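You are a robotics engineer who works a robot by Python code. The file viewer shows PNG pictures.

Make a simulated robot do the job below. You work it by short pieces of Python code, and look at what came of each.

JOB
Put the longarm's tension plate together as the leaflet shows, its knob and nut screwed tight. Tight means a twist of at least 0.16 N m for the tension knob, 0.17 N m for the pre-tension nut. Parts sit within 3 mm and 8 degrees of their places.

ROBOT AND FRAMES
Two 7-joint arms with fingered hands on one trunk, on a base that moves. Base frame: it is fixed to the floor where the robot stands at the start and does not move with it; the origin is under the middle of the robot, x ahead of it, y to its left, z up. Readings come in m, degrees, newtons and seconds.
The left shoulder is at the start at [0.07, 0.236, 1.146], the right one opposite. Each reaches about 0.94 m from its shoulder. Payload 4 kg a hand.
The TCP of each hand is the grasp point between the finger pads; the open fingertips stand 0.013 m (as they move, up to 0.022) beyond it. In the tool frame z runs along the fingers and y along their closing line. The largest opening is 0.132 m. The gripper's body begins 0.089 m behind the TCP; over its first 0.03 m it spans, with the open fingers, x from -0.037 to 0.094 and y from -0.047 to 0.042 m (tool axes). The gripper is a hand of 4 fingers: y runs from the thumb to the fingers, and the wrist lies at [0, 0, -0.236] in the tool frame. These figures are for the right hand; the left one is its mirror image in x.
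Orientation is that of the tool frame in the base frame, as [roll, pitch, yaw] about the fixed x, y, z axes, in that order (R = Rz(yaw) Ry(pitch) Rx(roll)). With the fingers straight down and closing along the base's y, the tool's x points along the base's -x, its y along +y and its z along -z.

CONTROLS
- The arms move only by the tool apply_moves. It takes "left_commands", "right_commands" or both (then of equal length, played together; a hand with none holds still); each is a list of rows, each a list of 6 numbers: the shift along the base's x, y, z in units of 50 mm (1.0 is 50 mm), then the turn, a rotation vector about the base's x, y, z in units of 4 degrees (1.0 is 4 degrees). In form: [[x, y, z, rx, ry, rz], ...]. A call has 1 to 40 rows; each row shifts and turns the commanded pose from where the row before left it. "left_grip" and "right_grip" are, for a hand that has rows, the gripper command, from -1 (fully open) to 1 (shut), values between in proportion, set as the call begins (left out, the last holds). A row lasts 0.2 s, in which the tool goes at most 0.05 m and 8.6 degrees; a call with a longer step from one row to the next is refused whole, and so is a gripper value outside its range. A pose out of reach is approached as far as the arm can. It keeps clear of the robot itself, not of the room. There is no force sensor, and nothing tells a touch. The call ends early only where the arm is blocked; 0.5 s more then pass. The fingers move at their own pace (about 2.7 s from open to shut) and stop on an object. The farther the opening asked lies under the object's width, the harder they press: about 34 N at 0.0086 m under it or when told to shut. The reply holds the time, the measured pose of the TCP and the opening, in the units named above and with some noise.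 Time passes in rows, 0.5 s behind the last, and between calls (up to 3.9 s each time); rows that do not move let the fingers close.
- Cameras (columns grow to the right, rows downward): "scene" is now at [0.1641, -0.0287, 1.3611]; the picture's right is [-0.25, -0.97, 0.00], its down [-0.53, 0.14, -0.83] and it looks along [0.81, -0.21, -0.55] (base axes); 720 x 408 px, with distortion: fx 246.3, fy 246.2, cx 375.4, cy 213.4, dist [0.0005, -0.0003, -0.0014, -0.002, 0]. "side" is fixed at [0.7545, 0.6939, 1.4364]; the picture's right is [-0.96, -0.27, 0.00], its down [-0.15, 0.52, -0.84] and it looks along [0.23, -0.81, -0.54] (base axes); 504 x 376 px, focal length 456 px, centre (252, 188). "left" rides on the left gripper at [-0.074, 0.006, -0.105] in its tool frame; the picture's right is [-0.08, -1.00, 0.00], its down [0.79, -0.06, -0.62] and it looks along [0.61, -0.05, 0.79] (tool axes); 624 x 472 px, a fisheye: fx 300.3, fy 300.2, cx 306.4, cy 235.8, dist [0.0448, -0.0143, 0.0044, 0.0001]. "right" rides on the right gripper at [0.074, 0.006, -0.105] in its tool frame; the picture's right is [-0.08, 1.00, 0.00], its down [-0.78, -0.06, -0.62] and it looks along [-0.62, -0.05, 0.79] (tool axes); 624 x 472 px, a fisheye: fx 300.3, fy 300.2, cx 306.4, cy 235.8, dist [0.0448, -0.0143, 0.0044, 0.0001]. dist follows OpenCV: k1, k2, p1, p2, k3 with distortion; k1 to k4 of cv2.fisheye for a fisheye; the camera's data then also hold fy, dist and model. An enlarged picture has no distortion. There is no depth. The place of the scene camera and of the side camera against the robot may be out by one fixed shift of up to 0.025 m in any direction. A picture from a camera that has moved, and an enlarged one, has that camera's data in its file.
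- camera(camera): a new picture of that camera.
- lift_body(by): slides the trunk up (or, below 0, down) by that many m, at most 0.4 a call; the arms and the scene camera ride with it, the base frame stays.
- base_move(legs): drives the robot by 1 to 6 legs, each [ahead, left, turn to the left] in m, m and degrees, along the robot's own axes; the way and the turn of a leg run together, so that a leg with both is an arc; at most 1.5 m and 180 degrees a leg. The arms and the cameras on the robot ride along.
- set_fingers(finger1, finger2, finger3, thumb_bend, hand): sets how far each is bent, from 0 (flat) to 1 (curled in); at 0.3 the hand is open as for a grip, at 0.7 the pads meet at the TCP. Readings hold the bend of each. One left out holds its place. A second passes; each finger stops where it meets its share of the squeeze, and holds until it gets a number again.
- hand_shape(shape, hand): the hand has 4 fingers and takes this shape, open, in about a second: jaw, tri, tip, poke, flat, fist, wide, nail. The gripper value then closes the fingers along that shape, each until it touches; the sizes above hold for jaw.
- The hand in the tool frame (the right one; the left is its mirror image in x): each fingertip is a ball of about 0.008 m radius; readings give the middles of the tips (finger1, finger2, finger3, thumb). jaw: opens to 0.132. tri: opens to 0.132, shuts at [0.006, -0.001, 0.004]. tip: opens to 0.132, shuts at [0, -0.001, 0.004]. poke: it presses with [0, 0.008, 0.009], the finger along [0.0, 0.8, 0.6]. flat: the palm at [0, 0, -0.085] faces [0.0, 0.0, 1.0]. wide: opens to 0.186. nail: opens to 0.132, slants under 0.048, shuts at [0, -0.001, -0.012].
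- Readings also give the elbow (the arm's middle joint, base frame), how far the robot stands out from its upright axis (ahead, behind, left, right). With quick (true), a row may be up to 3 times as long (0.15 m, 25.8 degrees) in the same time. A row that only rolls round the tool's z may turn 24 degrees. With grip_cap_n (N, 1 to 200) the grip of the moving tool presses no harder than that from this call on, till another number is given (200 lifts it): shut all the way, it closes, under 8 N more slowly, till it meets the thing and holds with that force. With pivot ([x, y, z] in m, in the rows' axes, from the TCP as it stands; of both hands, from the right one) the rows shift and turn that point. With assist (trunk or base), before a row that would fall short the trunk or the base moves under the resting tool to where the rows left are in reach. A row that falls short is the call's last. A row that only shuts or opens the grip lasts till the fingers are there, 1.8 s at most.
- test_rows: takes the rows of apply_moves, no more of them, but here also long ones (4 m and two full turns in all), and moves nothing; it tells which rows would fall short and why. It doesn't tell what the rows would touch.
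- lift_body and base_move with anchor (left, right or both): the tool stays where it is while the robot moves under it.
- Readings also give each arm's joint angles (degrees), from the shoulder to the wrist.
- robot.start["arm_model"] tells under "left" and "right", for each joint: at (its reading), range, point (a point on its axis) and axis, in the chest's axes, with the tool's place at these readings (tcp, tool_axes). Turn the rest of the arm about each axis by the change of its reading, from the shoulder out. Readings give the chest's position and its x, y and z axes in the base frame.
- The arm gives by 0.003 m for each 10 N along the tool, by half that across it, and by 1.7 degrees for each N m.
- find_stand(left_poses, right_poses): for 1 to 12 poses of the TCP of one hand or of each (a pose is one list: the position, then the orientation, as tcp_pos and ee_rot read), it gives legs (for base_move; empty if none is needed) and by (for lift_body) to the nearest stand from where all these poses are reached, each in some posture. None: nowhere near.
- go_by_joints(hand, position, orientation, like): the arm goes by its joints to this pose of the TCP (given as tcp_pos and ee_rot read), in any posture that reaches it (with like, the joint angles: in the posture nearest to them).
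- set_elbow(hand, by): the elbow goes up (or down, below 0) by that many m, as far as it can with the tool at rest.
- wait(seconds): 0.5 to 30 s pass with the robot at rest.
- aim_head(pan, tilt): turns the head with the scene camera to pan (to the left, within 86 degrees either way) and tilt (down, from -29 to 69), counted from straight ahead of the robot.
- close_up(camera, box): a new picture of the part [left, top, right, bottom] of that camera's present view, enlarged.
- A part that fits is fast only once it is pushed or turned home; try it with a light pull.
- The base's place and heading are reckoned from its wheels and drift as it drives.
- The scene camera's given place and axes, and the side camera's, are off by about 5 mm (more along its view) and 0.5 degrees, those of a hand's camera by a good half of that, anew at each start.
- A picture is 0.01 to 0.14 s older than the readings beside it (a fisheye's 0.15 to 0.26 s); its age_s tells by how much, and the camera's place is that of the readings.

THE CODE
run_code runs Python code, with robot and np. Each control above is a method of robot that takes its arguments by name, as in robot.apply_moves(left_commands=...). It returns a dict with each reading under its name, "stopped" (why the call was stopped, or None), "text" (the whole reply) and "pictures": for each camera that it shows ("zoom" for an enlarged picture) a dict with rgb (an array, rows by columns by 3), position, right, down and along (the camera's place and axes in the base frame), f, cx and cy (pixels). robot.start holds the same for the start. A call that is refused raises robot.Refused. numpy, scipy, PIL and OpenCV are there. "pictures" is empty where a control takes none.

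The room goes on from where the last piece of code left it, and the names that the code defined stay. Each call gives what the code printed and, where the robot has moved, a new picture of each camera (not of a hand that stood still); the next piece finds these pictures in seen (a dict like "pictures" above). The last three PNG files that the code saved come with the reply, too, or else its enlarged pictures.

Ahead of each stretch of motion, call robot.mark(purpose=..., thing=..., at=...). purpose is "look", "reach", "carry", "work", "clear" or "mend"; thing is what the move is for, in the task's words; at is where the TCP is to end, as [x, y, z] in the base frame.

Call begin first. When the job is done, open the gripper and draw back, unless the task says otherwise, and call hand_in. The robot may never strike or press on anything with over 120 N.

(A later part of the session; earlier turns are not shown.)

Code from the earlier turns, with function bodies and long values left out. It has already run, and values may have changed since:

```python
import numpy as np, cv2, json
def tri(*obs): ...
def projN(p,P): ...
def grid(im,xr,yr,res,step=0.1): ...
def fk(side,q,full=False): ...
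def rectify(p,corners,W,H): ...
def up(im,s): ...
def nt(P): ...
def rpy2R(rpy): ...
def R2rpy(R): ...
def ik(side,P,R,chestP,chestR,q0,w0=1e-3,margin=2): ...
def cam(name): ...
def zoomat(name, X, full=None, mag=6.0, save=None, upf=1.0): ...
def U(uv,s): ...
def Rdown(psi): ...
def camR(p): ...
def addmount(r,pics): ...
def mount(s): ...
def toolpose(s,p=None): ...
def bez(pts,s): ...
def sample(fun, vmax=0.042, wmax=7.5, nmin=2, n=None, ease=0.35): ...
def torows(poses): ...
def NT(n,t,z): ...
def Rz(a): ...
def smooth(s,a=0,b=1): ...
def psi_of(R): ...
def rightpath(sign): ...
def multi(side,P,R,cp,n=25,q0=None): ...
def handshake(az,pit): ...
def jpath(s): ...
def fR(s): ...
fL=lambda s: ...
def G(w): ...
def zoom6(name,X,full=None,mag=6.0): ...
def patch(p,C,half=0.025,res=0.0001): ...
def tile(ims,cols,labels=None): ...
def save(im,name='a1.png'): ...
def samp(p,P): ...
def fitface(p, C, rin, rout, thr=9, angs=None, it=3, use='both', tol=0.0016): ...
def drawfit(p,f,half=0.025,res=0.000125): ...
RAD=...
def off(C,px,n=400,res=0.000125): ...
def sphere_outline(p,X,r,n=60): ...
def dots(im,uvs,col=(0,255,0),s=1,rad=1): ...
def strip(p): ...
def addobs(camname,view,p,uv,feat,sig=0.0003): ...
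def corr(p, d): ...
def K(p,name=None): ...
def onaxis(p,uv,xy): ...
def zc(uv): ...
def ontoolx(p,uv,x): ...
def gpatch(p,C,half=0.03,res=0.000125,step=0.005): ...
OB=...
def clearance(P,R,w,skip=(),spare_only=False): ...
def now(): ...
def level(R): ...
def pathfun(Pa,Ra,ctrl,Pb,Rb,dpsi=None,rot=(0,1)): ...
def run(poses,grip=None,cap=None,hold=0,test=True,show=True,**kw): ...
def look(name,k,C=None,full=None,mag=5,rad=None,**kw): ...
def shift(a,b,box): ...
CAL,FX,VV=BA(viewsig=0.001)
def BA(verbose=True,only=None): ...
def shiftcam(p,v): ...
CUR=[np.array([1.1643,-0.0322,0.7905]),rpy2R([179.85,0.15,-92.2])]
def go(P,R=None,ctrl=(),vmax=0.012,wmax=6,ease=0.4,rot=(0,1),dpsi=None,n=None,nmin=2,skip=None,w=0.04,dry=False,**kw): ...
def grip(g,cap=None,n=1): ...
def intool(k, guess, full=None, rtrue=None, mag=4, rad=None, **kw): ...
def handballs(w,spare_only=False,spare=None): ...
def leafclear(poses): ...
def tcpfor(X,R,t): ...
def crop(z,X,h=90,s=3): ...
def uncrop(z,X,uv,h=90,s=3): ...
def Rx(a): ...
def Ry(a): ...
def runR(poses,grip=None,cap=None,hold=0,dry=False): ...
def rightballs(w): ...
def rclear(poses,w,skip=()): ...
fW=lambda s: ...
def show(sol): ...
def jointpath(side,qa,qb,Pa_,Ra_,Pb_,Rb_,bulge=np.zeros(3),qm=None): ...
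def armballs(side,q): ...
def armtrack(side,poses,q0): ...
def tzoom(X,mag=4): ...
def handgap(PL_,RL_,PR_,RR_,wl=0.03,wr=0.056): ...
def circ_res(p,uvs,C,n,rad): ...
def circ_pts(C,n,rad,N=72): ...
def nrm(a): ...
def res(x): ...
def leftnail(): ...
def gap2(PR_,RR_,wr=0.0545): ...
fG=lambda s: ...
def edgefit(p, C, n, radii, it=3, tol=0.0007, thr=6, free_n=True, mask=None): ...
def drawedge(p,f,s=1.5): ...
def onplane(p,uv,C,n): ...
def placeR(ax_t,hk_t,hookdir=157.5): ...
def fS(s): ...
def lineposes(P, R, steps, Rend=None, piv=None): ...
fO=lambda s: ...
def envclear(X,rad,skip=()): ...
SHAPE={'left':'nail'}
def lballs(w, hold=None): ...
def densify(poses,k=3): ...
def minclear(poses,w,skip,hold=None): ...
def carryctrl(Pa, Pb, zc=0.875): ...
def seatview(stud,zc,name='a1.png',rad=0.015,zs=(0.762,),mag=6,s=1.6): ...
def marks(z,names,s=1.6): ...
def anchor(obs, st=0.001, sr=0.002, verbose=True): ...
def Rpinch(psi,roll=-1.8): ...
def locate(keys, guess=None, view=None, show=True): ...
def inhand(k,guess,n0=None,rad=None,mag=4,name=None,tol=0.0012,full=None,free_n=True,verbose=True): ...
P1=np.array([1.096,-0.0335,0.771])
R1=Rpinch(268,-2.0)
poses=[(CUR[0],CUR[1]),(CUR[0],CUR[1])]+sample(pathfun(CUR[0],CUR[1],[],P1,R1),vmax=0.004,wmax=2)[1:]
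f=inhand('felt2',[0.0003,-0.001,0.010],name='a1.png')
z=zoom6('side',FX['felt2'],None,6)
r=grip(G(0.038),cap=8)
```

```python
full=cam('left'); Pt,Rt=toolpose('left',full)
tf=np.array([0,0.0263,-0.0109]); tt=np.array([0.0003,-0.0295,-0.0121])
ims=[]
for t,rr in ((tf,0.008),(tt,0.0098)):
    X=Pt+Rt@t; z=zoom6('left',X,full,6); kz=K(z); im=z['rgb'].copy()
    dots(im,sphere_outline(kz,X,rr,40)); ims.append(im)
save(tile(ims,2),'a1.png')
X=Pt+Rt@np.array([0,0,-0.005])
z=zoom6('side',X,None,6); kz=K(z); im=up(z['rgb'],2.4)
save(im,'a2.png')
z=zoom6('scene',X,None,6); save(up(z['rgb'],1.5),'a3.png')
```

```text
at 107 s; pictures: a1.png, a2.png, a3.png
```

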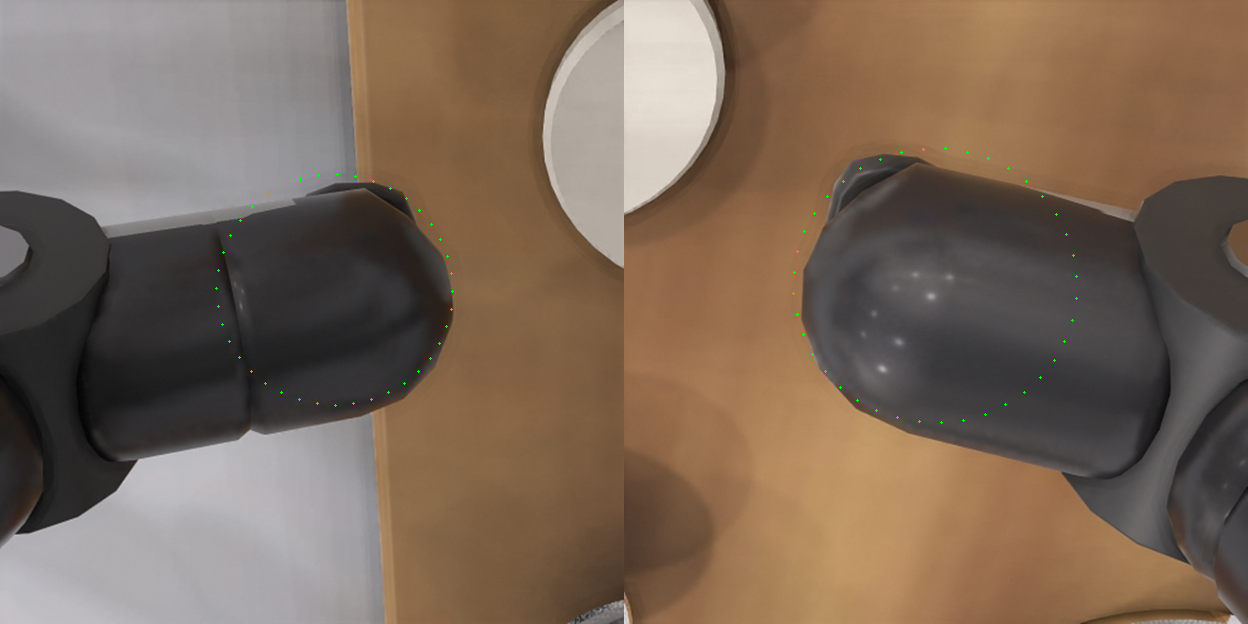

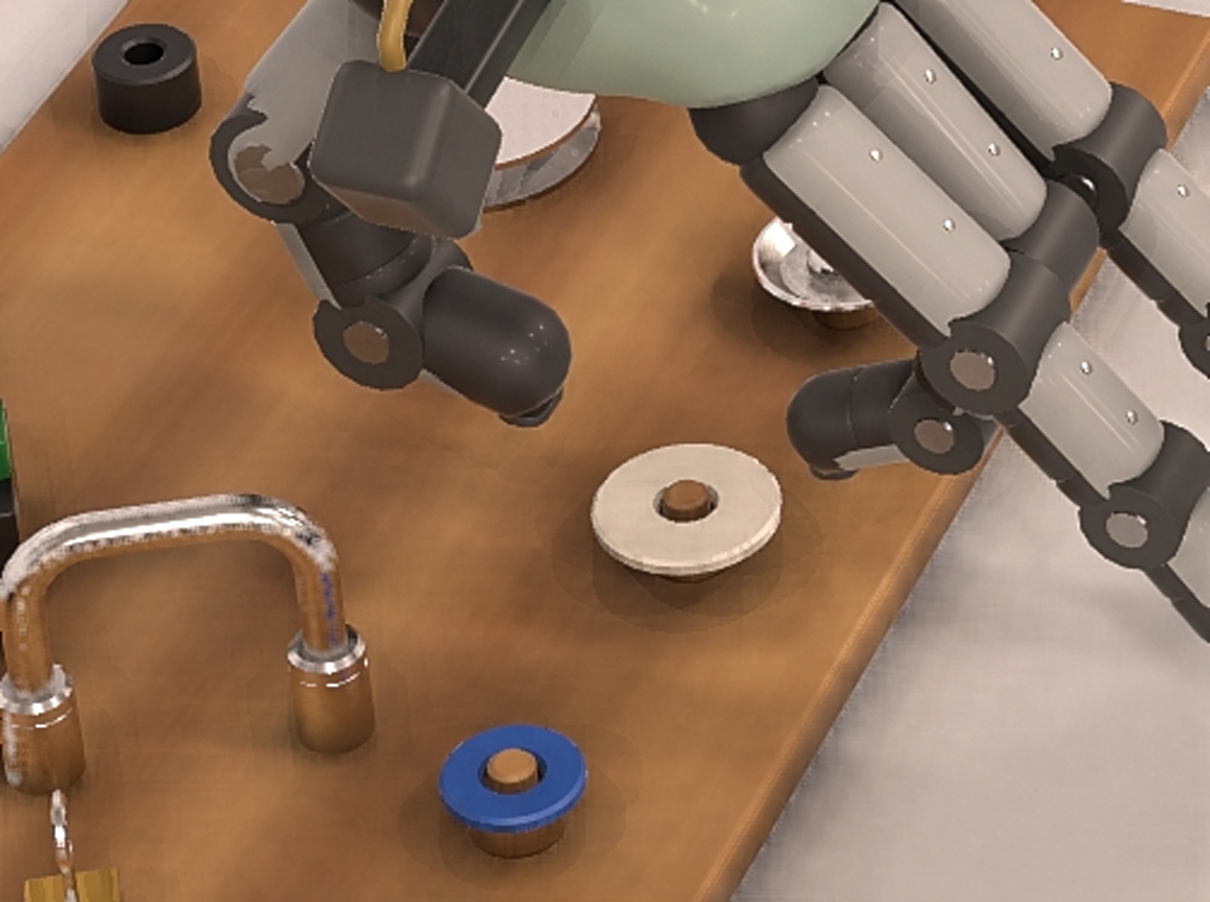

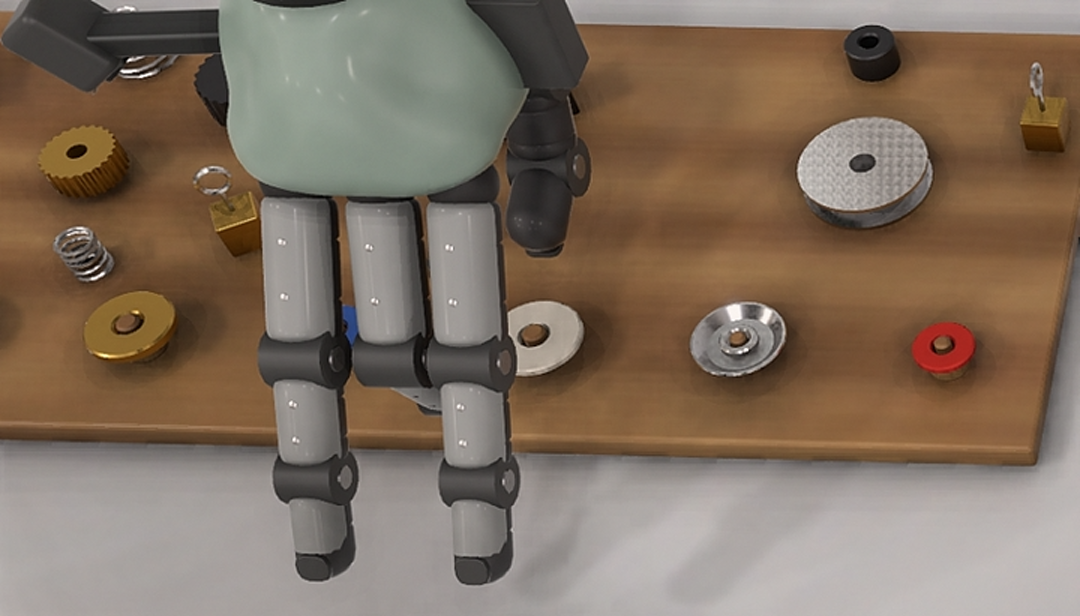

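```python
r=go([1.096,-0.0335,0.7478],Rpinch(268,-1.8),vmax=0.008)
f=inhand('felt2',[0.0003,-0.001,-0.013],name='a1.png')
X=FX['felt2']
z=zoom6('side',X,None,6); save(up(z['rgb'],2.0),'a2.png')
```

```text
rows 5 t 108.0 stopped None P [ 1.0971 -0.0347  0.748 ] err mm [ 1.1  -1.19  0.18] rpy [178.08  -0.25 -91.76] w 0.0375 tips [0.0, 0.0263, -0.0109] [0.0005, -0.0295, -0.0121] q [102.9, 59.0, -125.3, 88.9, -67.1, 8.4, -48.1]
felt2 in tool [-0.0007 -0.0004 -0.0114] tilt deg (x,y) [0.2 1.9] world n [0.  0.1] inl 0.91 176
at 108 s; pictures: scene, left, side, a1.png, a2.png
```

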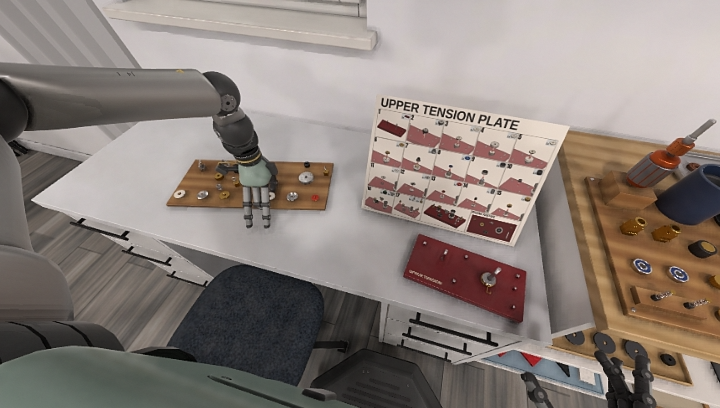

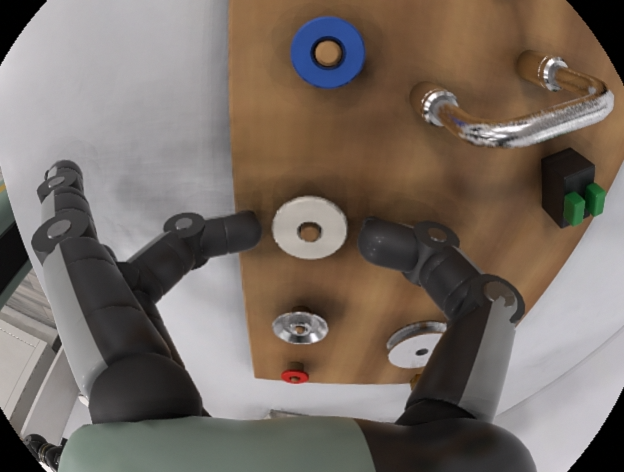

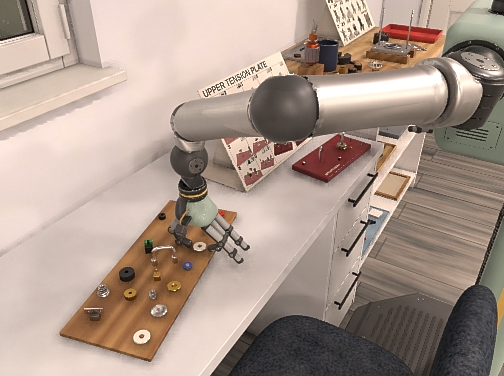

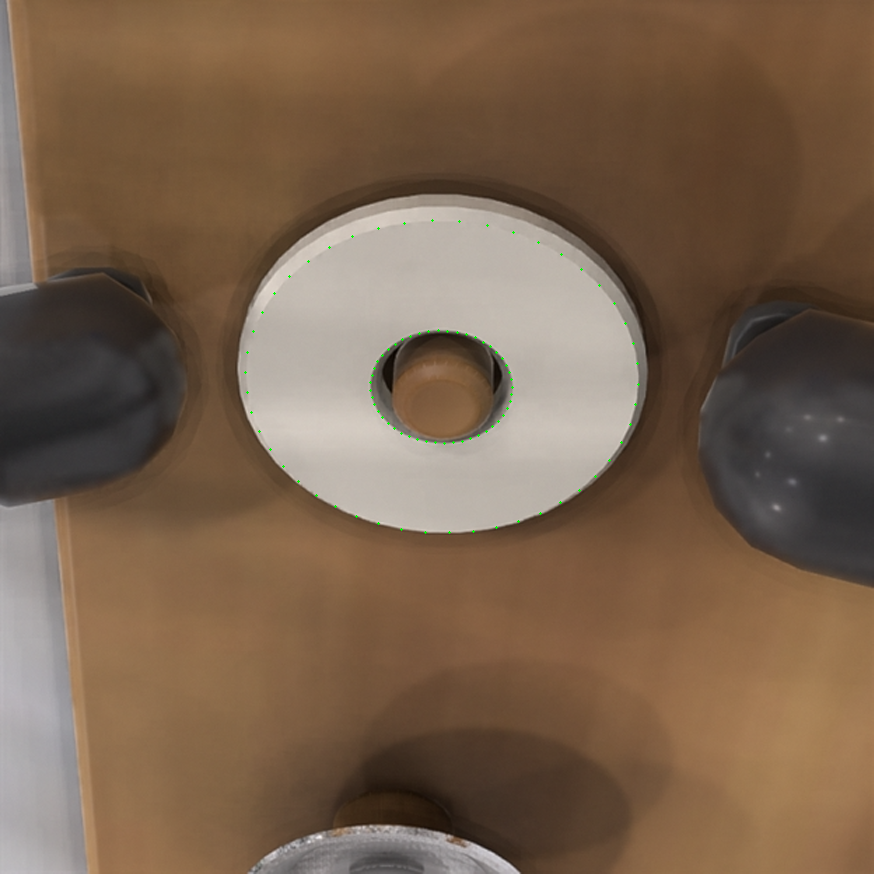

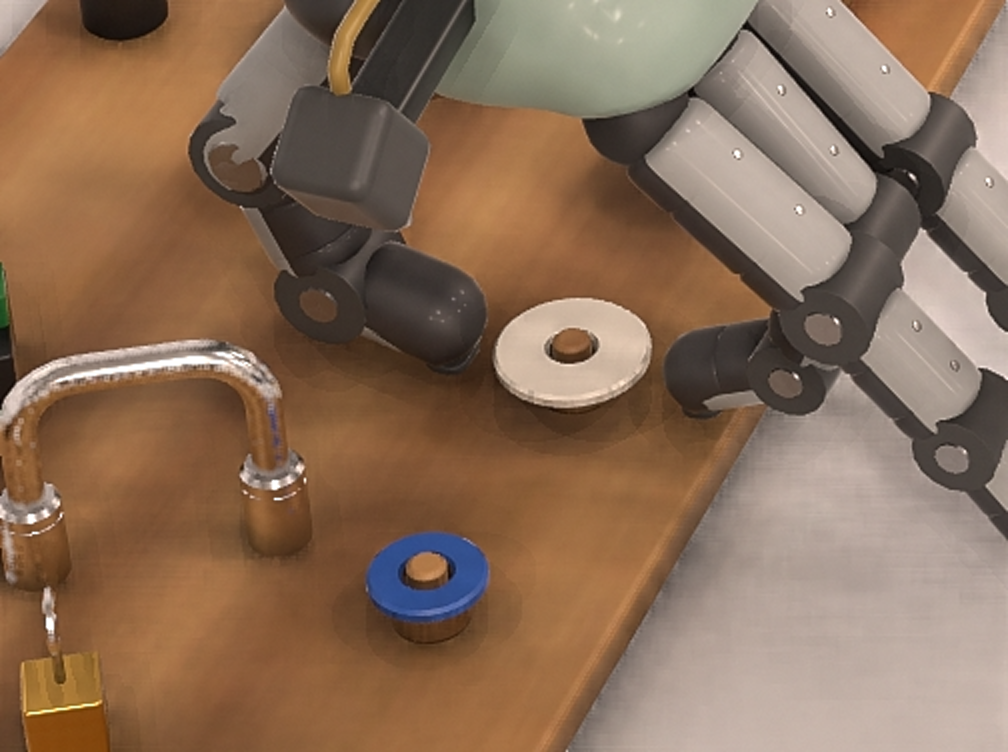

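```python
Ps=[]
for i in range(8):
    full=cam('left'); Ps.append(toolpose('left',full)[0])
print(np.mean(Ps,0),np.std(Ps,0))
for i in range(3):
    f=inhand('felt2',[0.0,-0.0005,-0.012])
for i in range(2):
    fb=inhand('blue',(lambda P,R:R.T@(FX['blue']-P))(*toolpose('left')),tol=0.0008)
    print(fb['C'],fb['P'])
print(CAL['left'])
```

```text
[ 1.0971 -0.0347  0.748 ] [0. 0. 0.]
felt2 in tool [-0.0006 -0.0004 -0.0113] tilt deg (x,y) [0.1 1.9] world n [0.  0.1] inl 0.93 176
felt2 in tool [-0.0006 -0.0004 -0.0113] tilt deg (x,y) [0.1 1.9] world n [0.  0.1] inl 0.93 175
felt2 in tool [-0.0006 -0.0004 -0.0113] tilt deg (x,y) [0.2 1.9] world n [0.  0.1] inl 0.92 175
blue in tool [-0.0667 -0.0001 -0.0123] tilt deg (x,y) [0.3 1.8] world n [ 0.1 -0. ] inl 1.0 170
[1.0996 0.0321 0.7599] [ 1.0971 -0.0347  0.748 ]
blue in tool [-0.0668 -0.0001 -0.0123] tilt deg (x,y) [0.1 1.5] world n [0.4 0.1] inl 1.0 170
[1.0996 0.0321 0.76  ] [ 1.0971 -0.0347  0.748 ]
[-0.0011  0.0013  0.0008 -0.0015  0.0028 -0.0004]
at 108 s; pictures: 487_zoom.png, 490_zoom.png, 493_zoom.png
```

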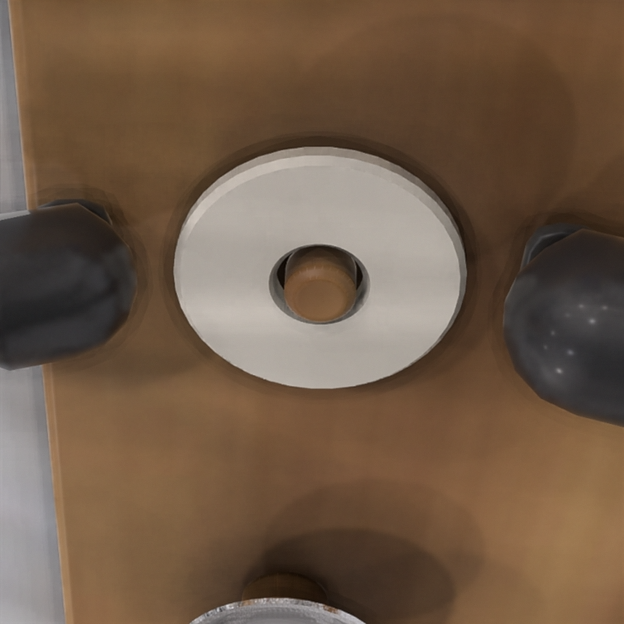

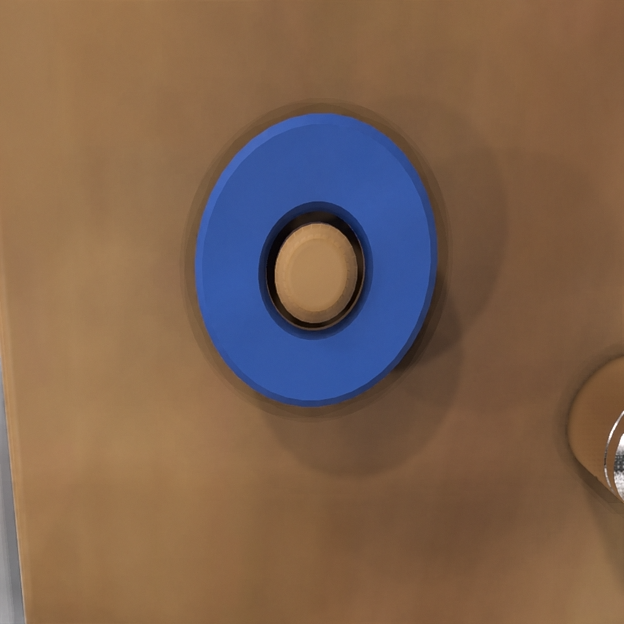

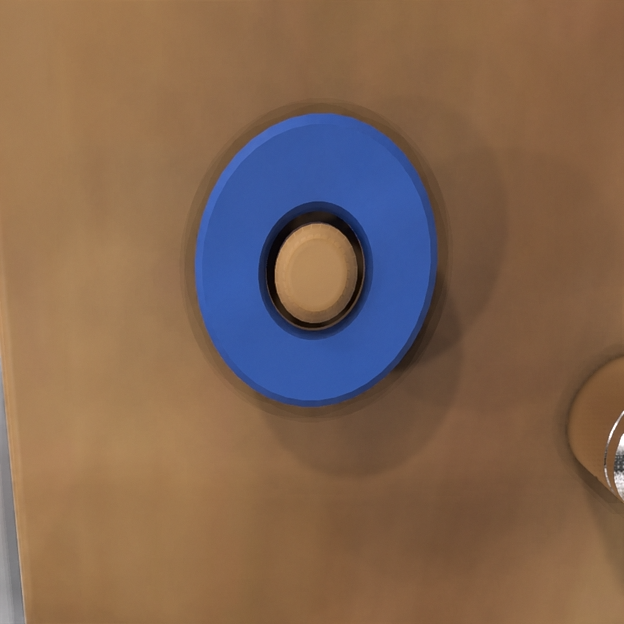

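```python
z0=zoom6('side',FX['felt2'],None,6)
r=go([1.096,-0.0331,0.7461],Rpinch(268,-1.8),nmin=1)
f=inhand('felt2',[0.0,-0.0005,-0.013],name='a1.png')
z=zoom6('side',FX['felt2'],None,6); save(tile([up(z0['rgb'][80:280,100:420],2.4),up(z['rgb'][80:280,100:420],2.4)],1),'a2.png')
```

```text
rows 1 t 108.5 stopped None P [ 1.0971 -0.0347  0.7476] err mm [ 1.15 -1.62  1.53] rpy [178.15  -0.21 -91.82] w 0.0376 tips [0.0, 0.0263, -0.0109] [0.0001, -0.0291, -0.0132] q [102.7, 59.0, -125.3, 88.8, -66.9, 8.3, -48.2]
felt2 in tool [ 0.0001 -0.001  -0.014 ] tilt deg (x,y) [0.3 1.9] world n [-0.1 -0.1] inl 0.92 172
at 108 s; pictures: scene, right, side, a1.png, a2.png
```

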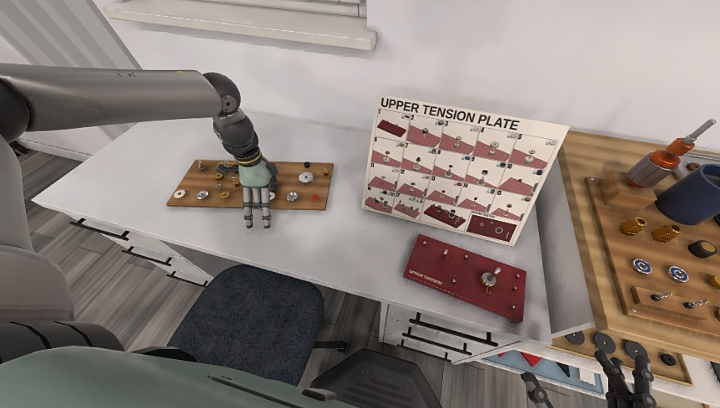

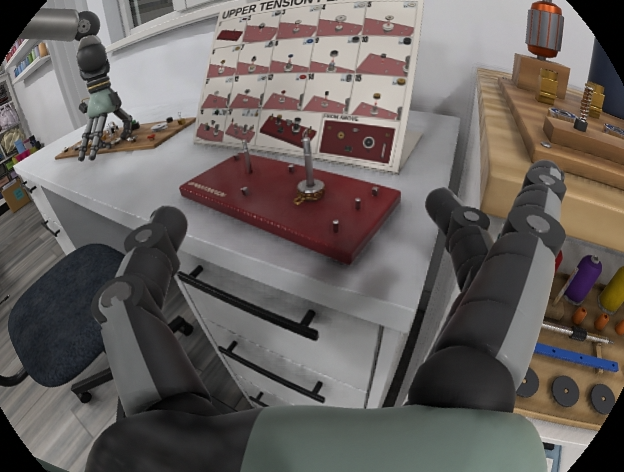

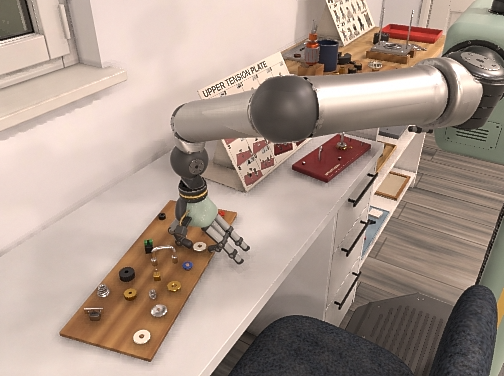

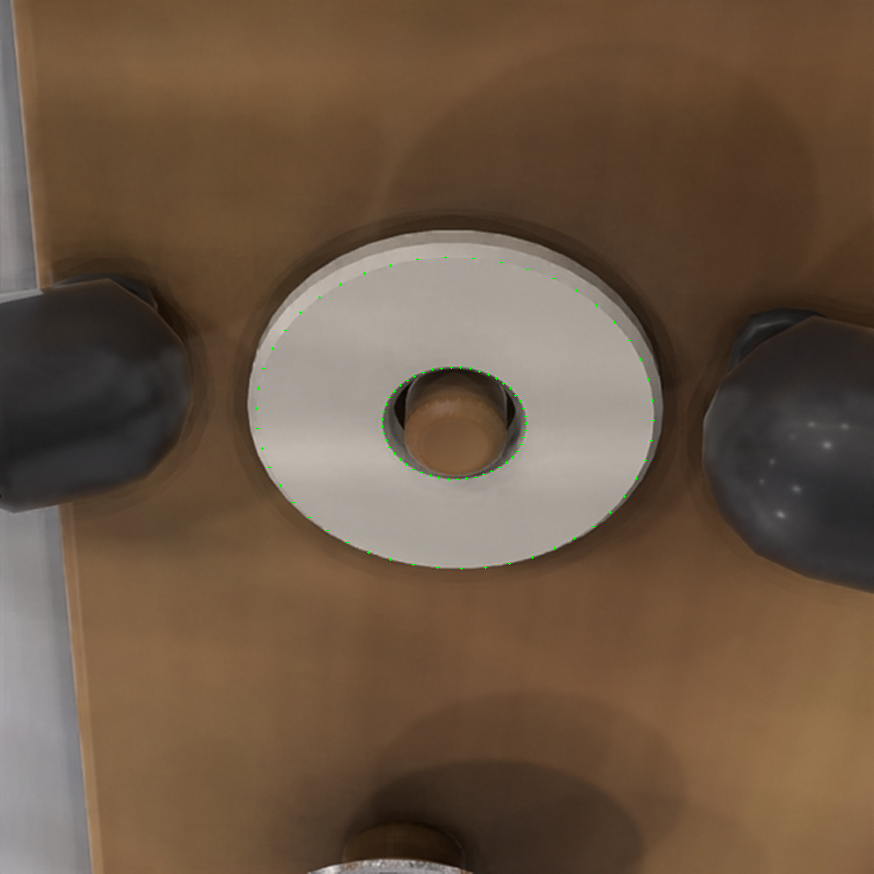

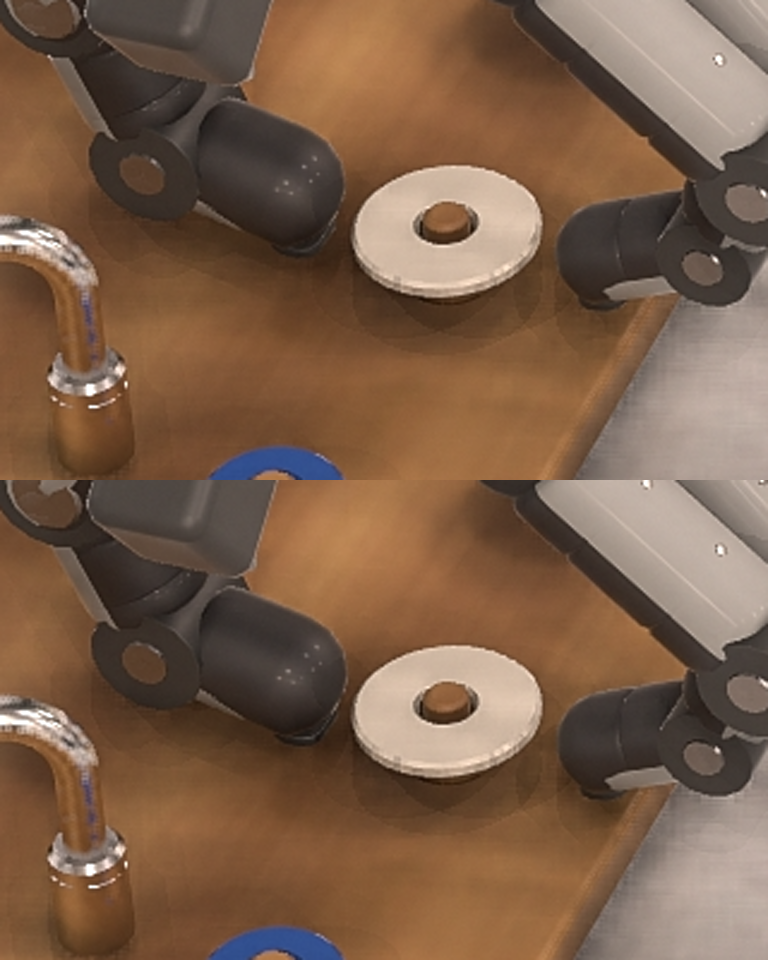

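```python
r=grip(1.0,cap=5,n=3)
print(r['left_fingertips'],r['left_bend'])
f=inhand('felt2',[0.0,-0.001,-0.013],name='a1.png')
z=zoom6('side',FX['felt2'],None,6); save(up(z['rgb'],2.0),'a2.png')
```

```text
t 110.0 stopped None w 0.0245 tips [-0.001, 0.018, -0.0108] [-0.0001, -0.0229, -0.0133] [1.0963, -0.0349, 0.7478] [178.2, -0.2, -91.7]
[[-0.0232, 0.0927, -0.0039], [-0.001, 0.018, -0.0108], [0.0233, 0.0923, -0.0028], [-0.0001, -0.0229, -0.0133]] [0.11, 0.7, 0.11, 0.5]
felt2 in tool [ 0.0005 -0.0023 -0.0154] tilt deg (x,y) [0.8 0.8] world n [ 1.1 -0.7] inl 0.88 165
at 110 s; pictures: scene, left, side, a1.png, a2.png
```

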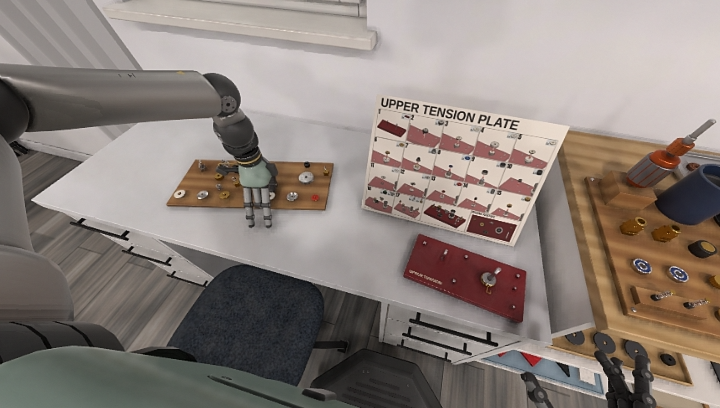

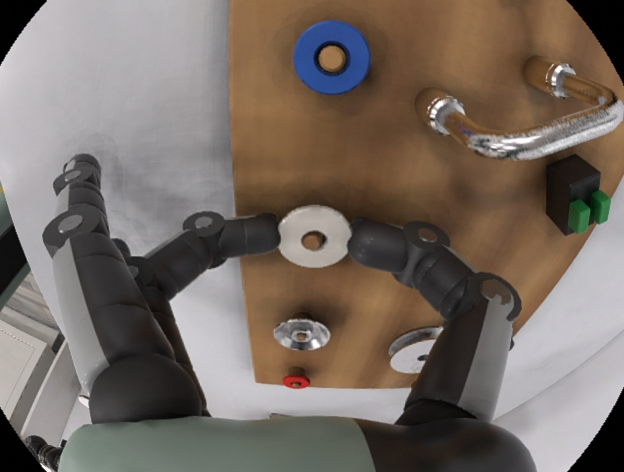

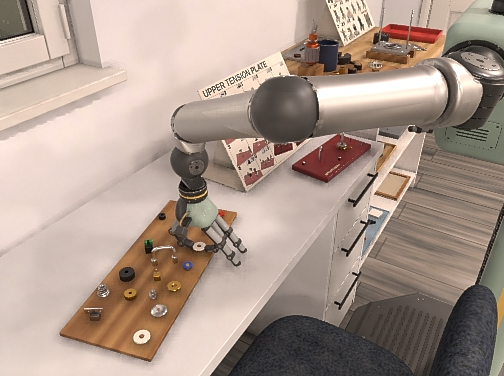

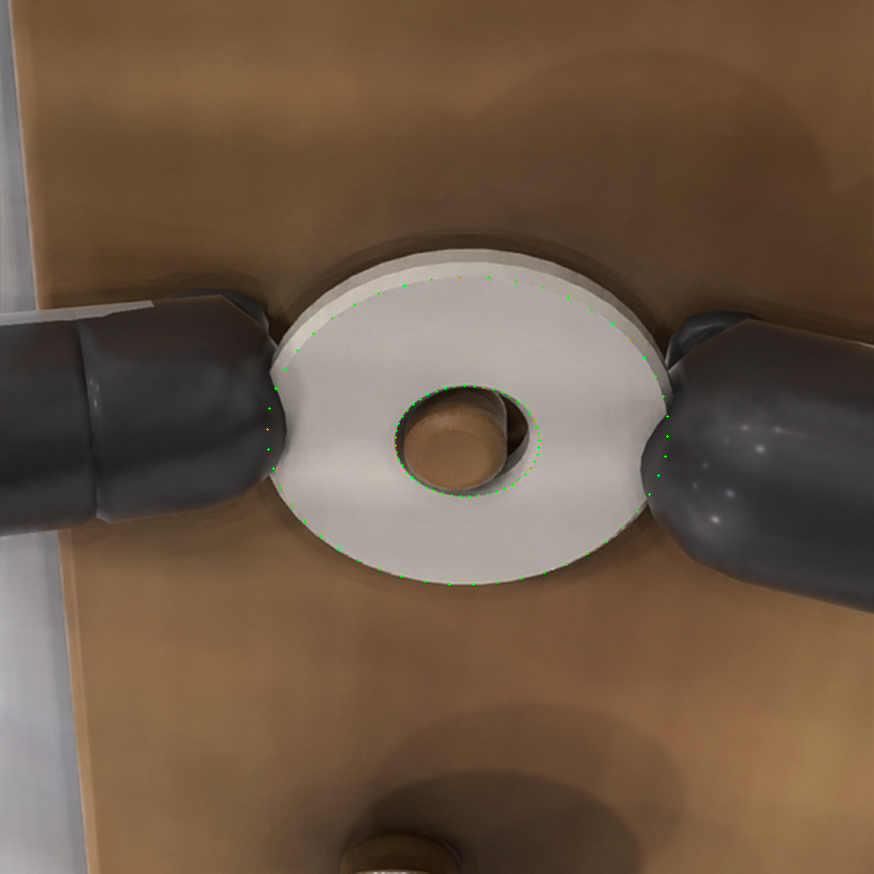

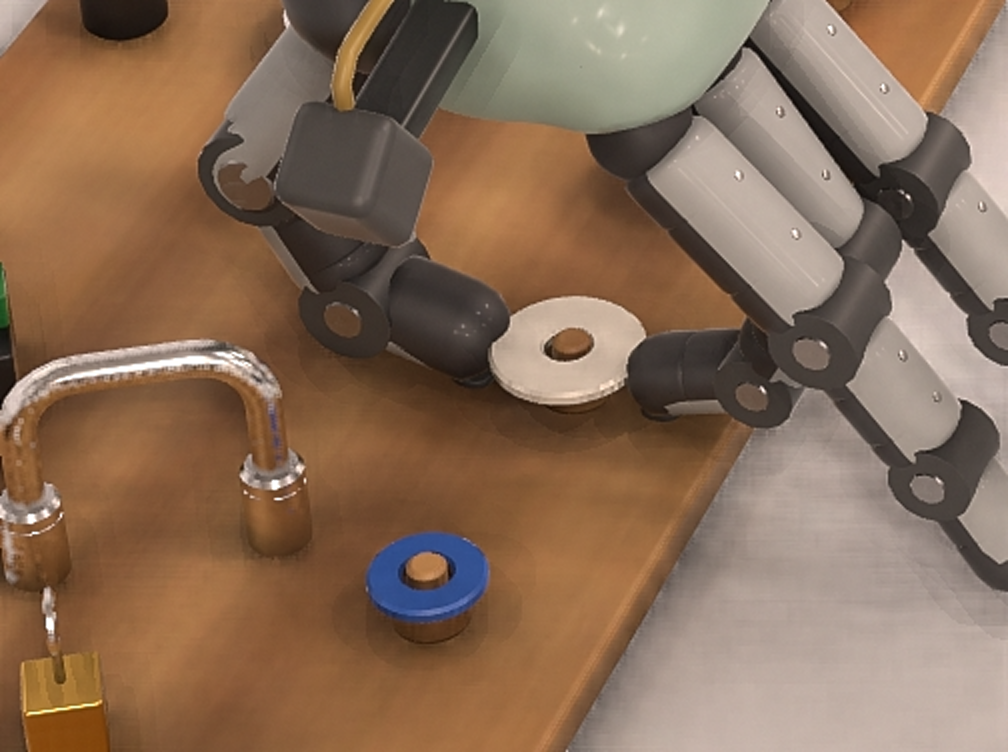

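```python
robot.mark(purpose='carry',thing='felt washer',at=[0.8485,-0.6043,0.822])
r=go([1.0951,-0.0331,0.7495],Rpinch(268,-1.8),nmin=2,hold=2)
print(r['left_fingertips'],r['left_bend'])
f=inhand('felt2',[0.0,-0.002,-0.015],name='a1.png')
z=zoom6('side',FX['felt2'],None,6); save(up(z['rgb'],2.0),'a2.png')
```

```text
rows 4 t 110.9 stopped None P [ 1.0976 -0.0333  0.7498] err mm [ 2.52 -0.2   0.28] rpy [178.19  -0.24 -91.74] w 0.0238 tips [-0.001, 0.018, -0.0108] [-0.0001, -0.0229, -0.0133] q [103.0, 59.2, -125.2, 89.0, -67.3, 8.3, -48.2]
[[-0.0227, 0.0812, 0.002], [-0.001, 0.018, -0.0108], [0.0231, 0.0907, -0.0027], [-0.0001, -0.0229, -0.0133]] [0.22, 0.7, 0.12, 0.5]
felt2 in tool [-0.0009 -0.0018 -0.0165] tilt deg (x,y) [2.1 3.2] world n [-1.5 -1.9] inl 0.43 119
at 111 s; pictures: scene, left, side, a1.png, a2.png
```

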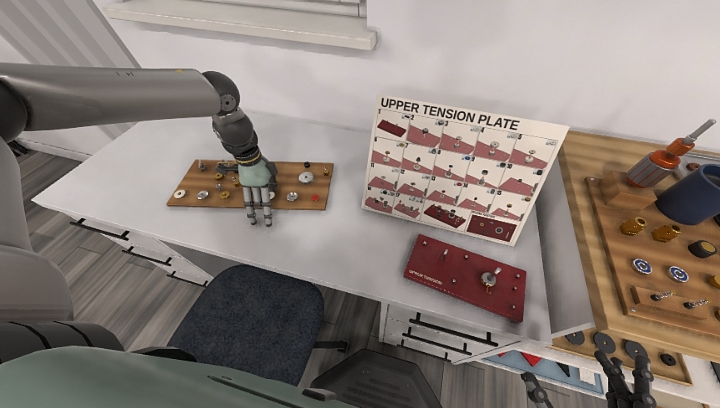

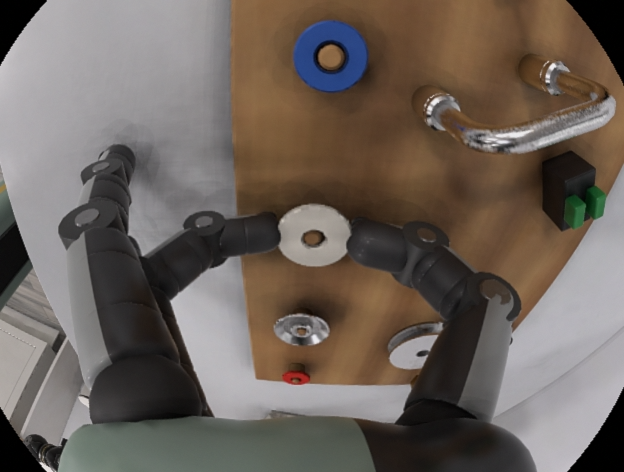

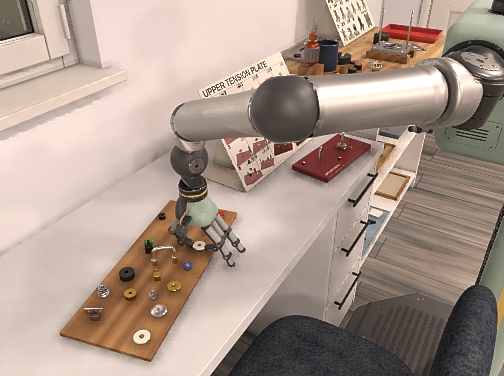

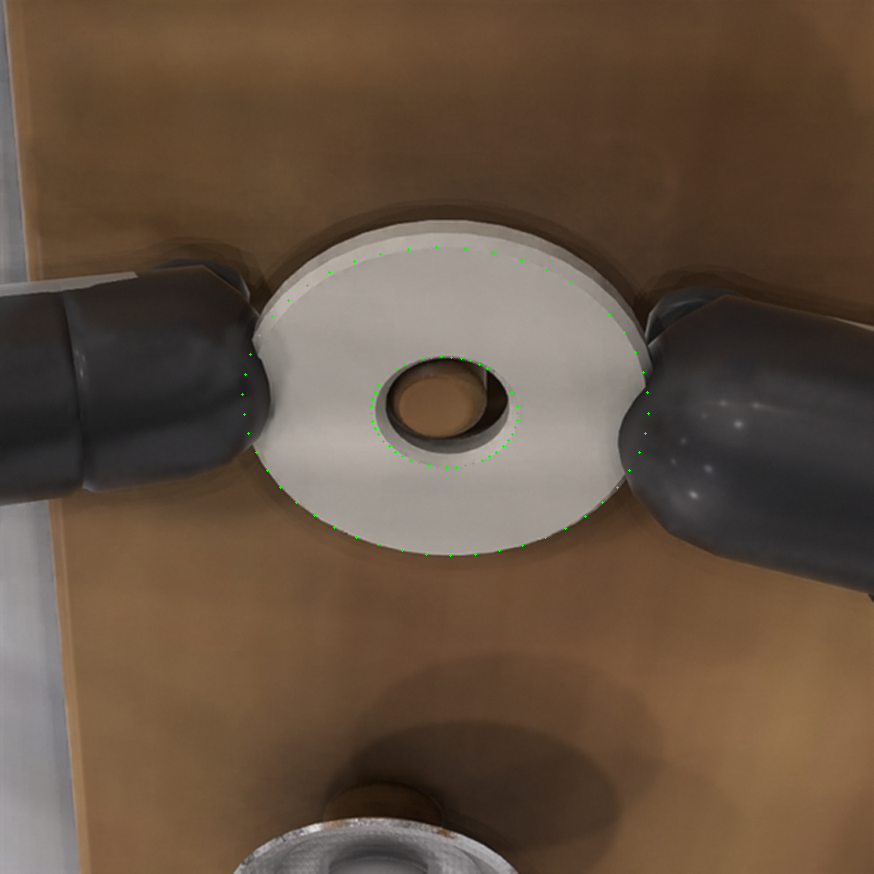

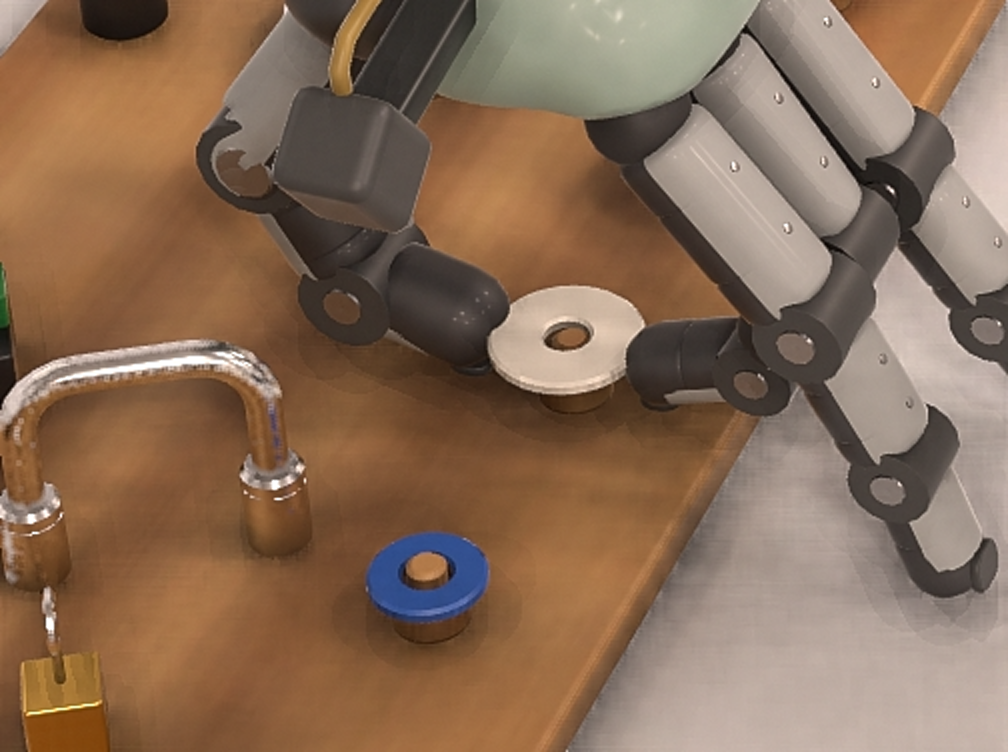

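```python
def inh(k,guess,n0=(0,0.02,-1),rad=None,mag=4,name='a1.png',full=None,free_n=True,verbose=True,tols=(0.0005,0.0009,0.0014),s=1.4):
    full=full or cam('left'); Pt,Rt=toolpose('left',full); X=Pt+Rt@np.array(guess,float)
    z=zoom6('left',X,full,mag); kz=K(z); ri,ro=rad or RAD[k]; n=Rt@np.array(n0,float); n/=np.linalg.norm(n)
    radii=[(ro,1)]+([(ri,-1)] if ri else [])
    starts=[X]
    try:
        f0=fitface(kz,X,ri or 0.004,ro,tol=0.002); starts+=[f0['C'],kz['position']+(f0['C']-kz['position'])*ro/f0['rout']]
    except Exception: pass
    best=None
    for X0 in starts:
        for tol in tols:
            try: f=edgefit(kz,X0,n,radii,tol=tol,it=5,free_n=free_n)
            except Exception: continue
            f['score']=f['inl']*f['N']
            if best is None or f['score']>best['score']: best=f
    f=best; f['t']=Rt.T@(f['C']-Pt); f['nt']=Rt.T@f['n']; f['kz']=kz; f['full']=full; f['P']=Pt; f['R']=Rt
    if verbose: print(k,'in tool',f['t'],'tilt deg (x,y)',np.degrees(f['nt'][:2]).round(1),'world n',np.degrees(f['n'][:2]).round(1),'inl',round(f['inl'],2),f['N'])
    if name: save(drawedge(kz,f,s),name)
    return f
f=inh('felt2',[0.0005,-0.0023,-0.0154])
```

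```text
felt2 in tool [ 0.0004 -0.0022 -0.0149] tilt deg (x,y) [0.9 2.3] world n [-0.5 -0.6] inl 0.86 154
at 111 s; pictures: a1.png
```

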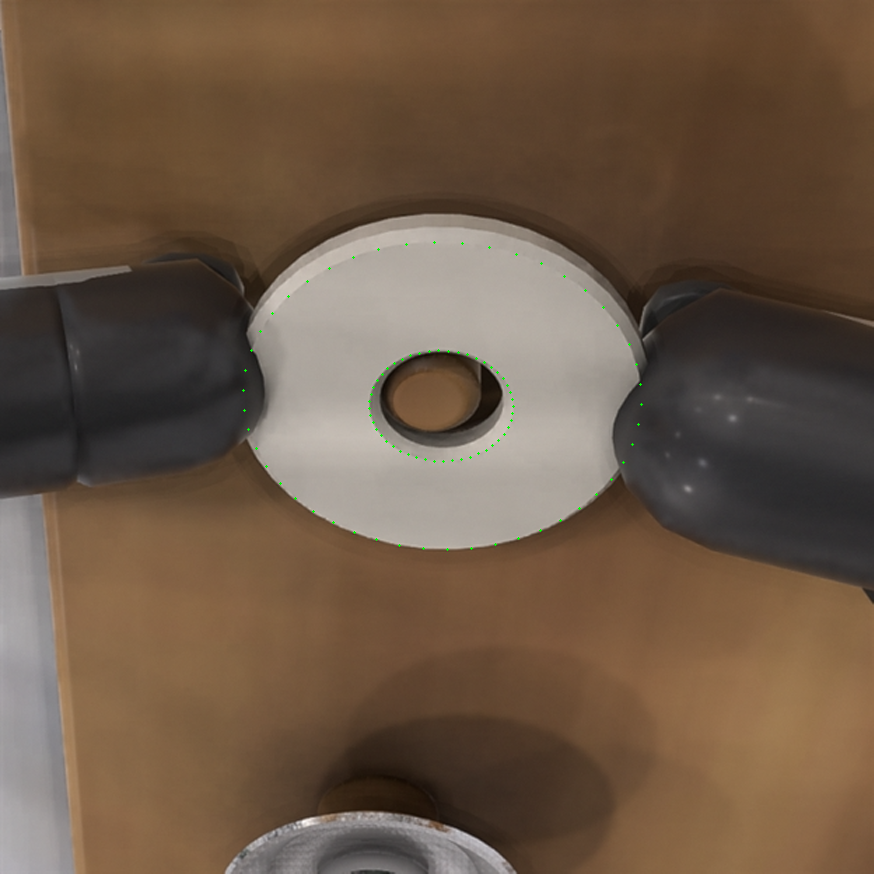

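```python
r=robot.wait(seconds=2); print(r['left_fingertips'],r['left_bend'],r['left_width'])
f=inh('felt2',[0.0004,-0.0022,-0.0149])
```

```text
[[-0.0227, 0.0812, 0.002], [-0.001, 0.018, -0.0108], [0.0231, 0.0907, -0.0027], [-0.0001, -0.0229, -0.0133]] [0.22, 0.7, 0.12, 0.5] 0.0238
felt2 in tool [ 0.0004 -0.0022 -0.0149] tilt deg (x,y) [0.7 2.2] world n [-0.4 -0.5] inl 0.83 159
at 113 s; pictures: scene, side, a1.png
```

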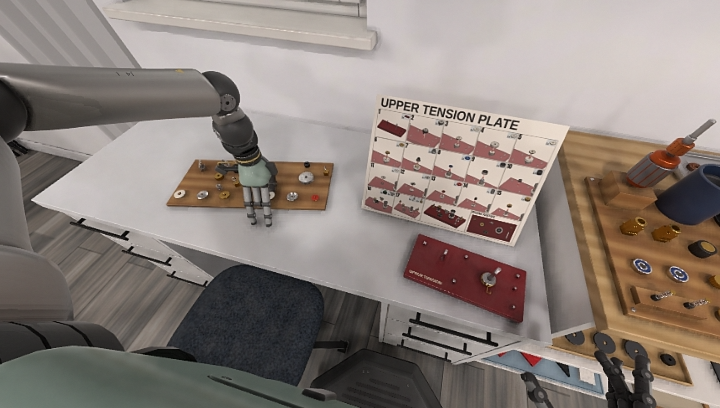

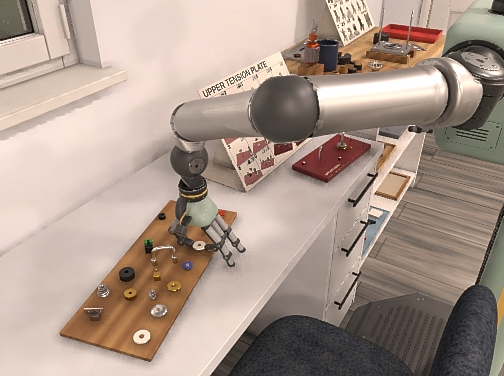

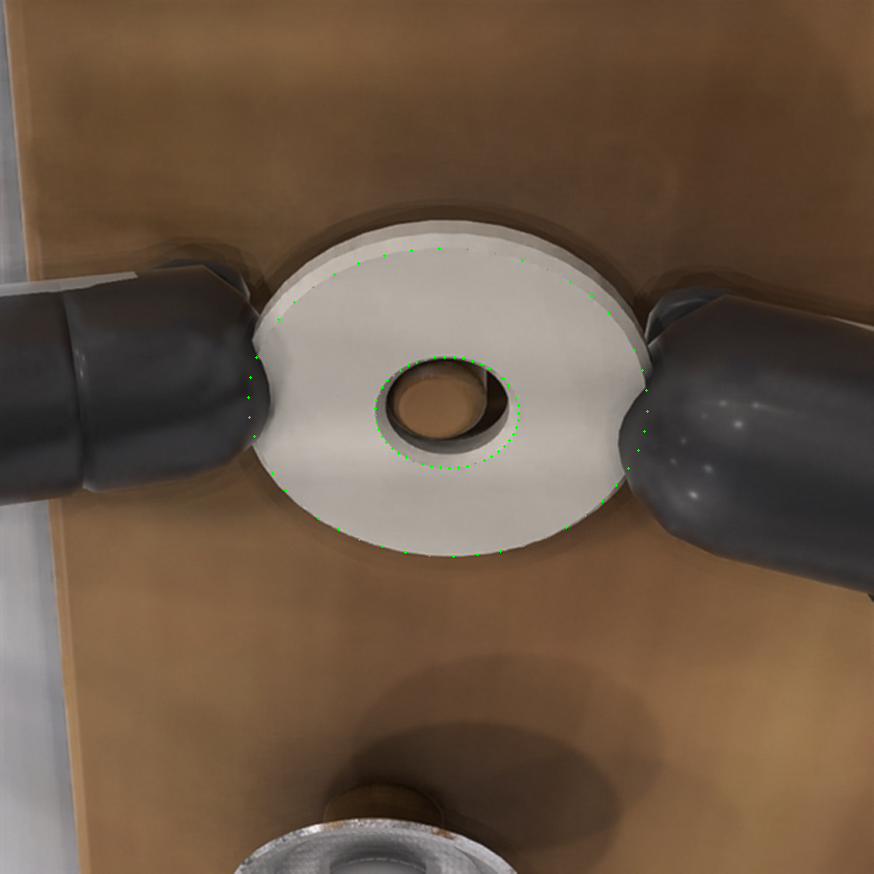

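```python
del OB['felt2']
TIN=f['t'].copy()
Rh=Rpinch(235,-1.8); Ph=tcpfor(FX['main']+[0,0,0.030],Rh,TIN)
print(Ph)
robot.mark(purpose='carry',thing='felt washer',at=[float(x) for x in tcpfor([*FX['main'][:2],0.803],Rh,TIN)])
poses=sample(pathfun(CUR[0],CUR[1],carryctrl(CUR[0],Ph),Ph,Rh,rot=(0.15,0.85)),vmax=0.045,wmax=7,ease=0.25)
print(len(poses),minclear(poses[2:],0.024,('pin_felt2',)),[np.round(p[0],3).tolist() for p in poses[:4]])
r=go(Ph,Rh,ctrl=carryctrl(CUR[0],Ph),vmax=0.045,wmax=7,ease=0.25,rot=(0.15,0.85),hold=1) if minclear(poses[2:],0.024,('pin_felt2',))[0]>0.003 else None
if r: 
    f=inh('felt2',TIN)
    seatview('main',0.83,'a2.png',mag=4,s=1.4)
```

```text
[ 0.8466 -0.6025  0.8446]
20 (0.0198, 'main') [[1.095, -0.033, 0.75], [1.095, -0.034, 0.76], [1.092, -0.039, 0.781], [1.083, -0.056, 0.807]]
rows 20 t 117.8 stopped None P [ 0.8479 -0.6054  0.8451] err mm [ 1.31 -2.93  0.5 ] rpy [ 178.2    0.2 -124.8] w 0.0233 tips [-0.001, 0.018, -0.0108] [-0.0001, -0.0229, -0.0133] q [109.7, -18.2, -108.7, 82.6, -67.8, 23.2, -8.5]
felt2 in tool [ 0.0006 -0.0027 -0.0153] tilt deg (x,y) [ 0.5 -1.7] world n [ 2.4 -2.6] inl 0.82 165
at 118 s; pictures: scene, right, left, side, a1.png, a2.png
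```

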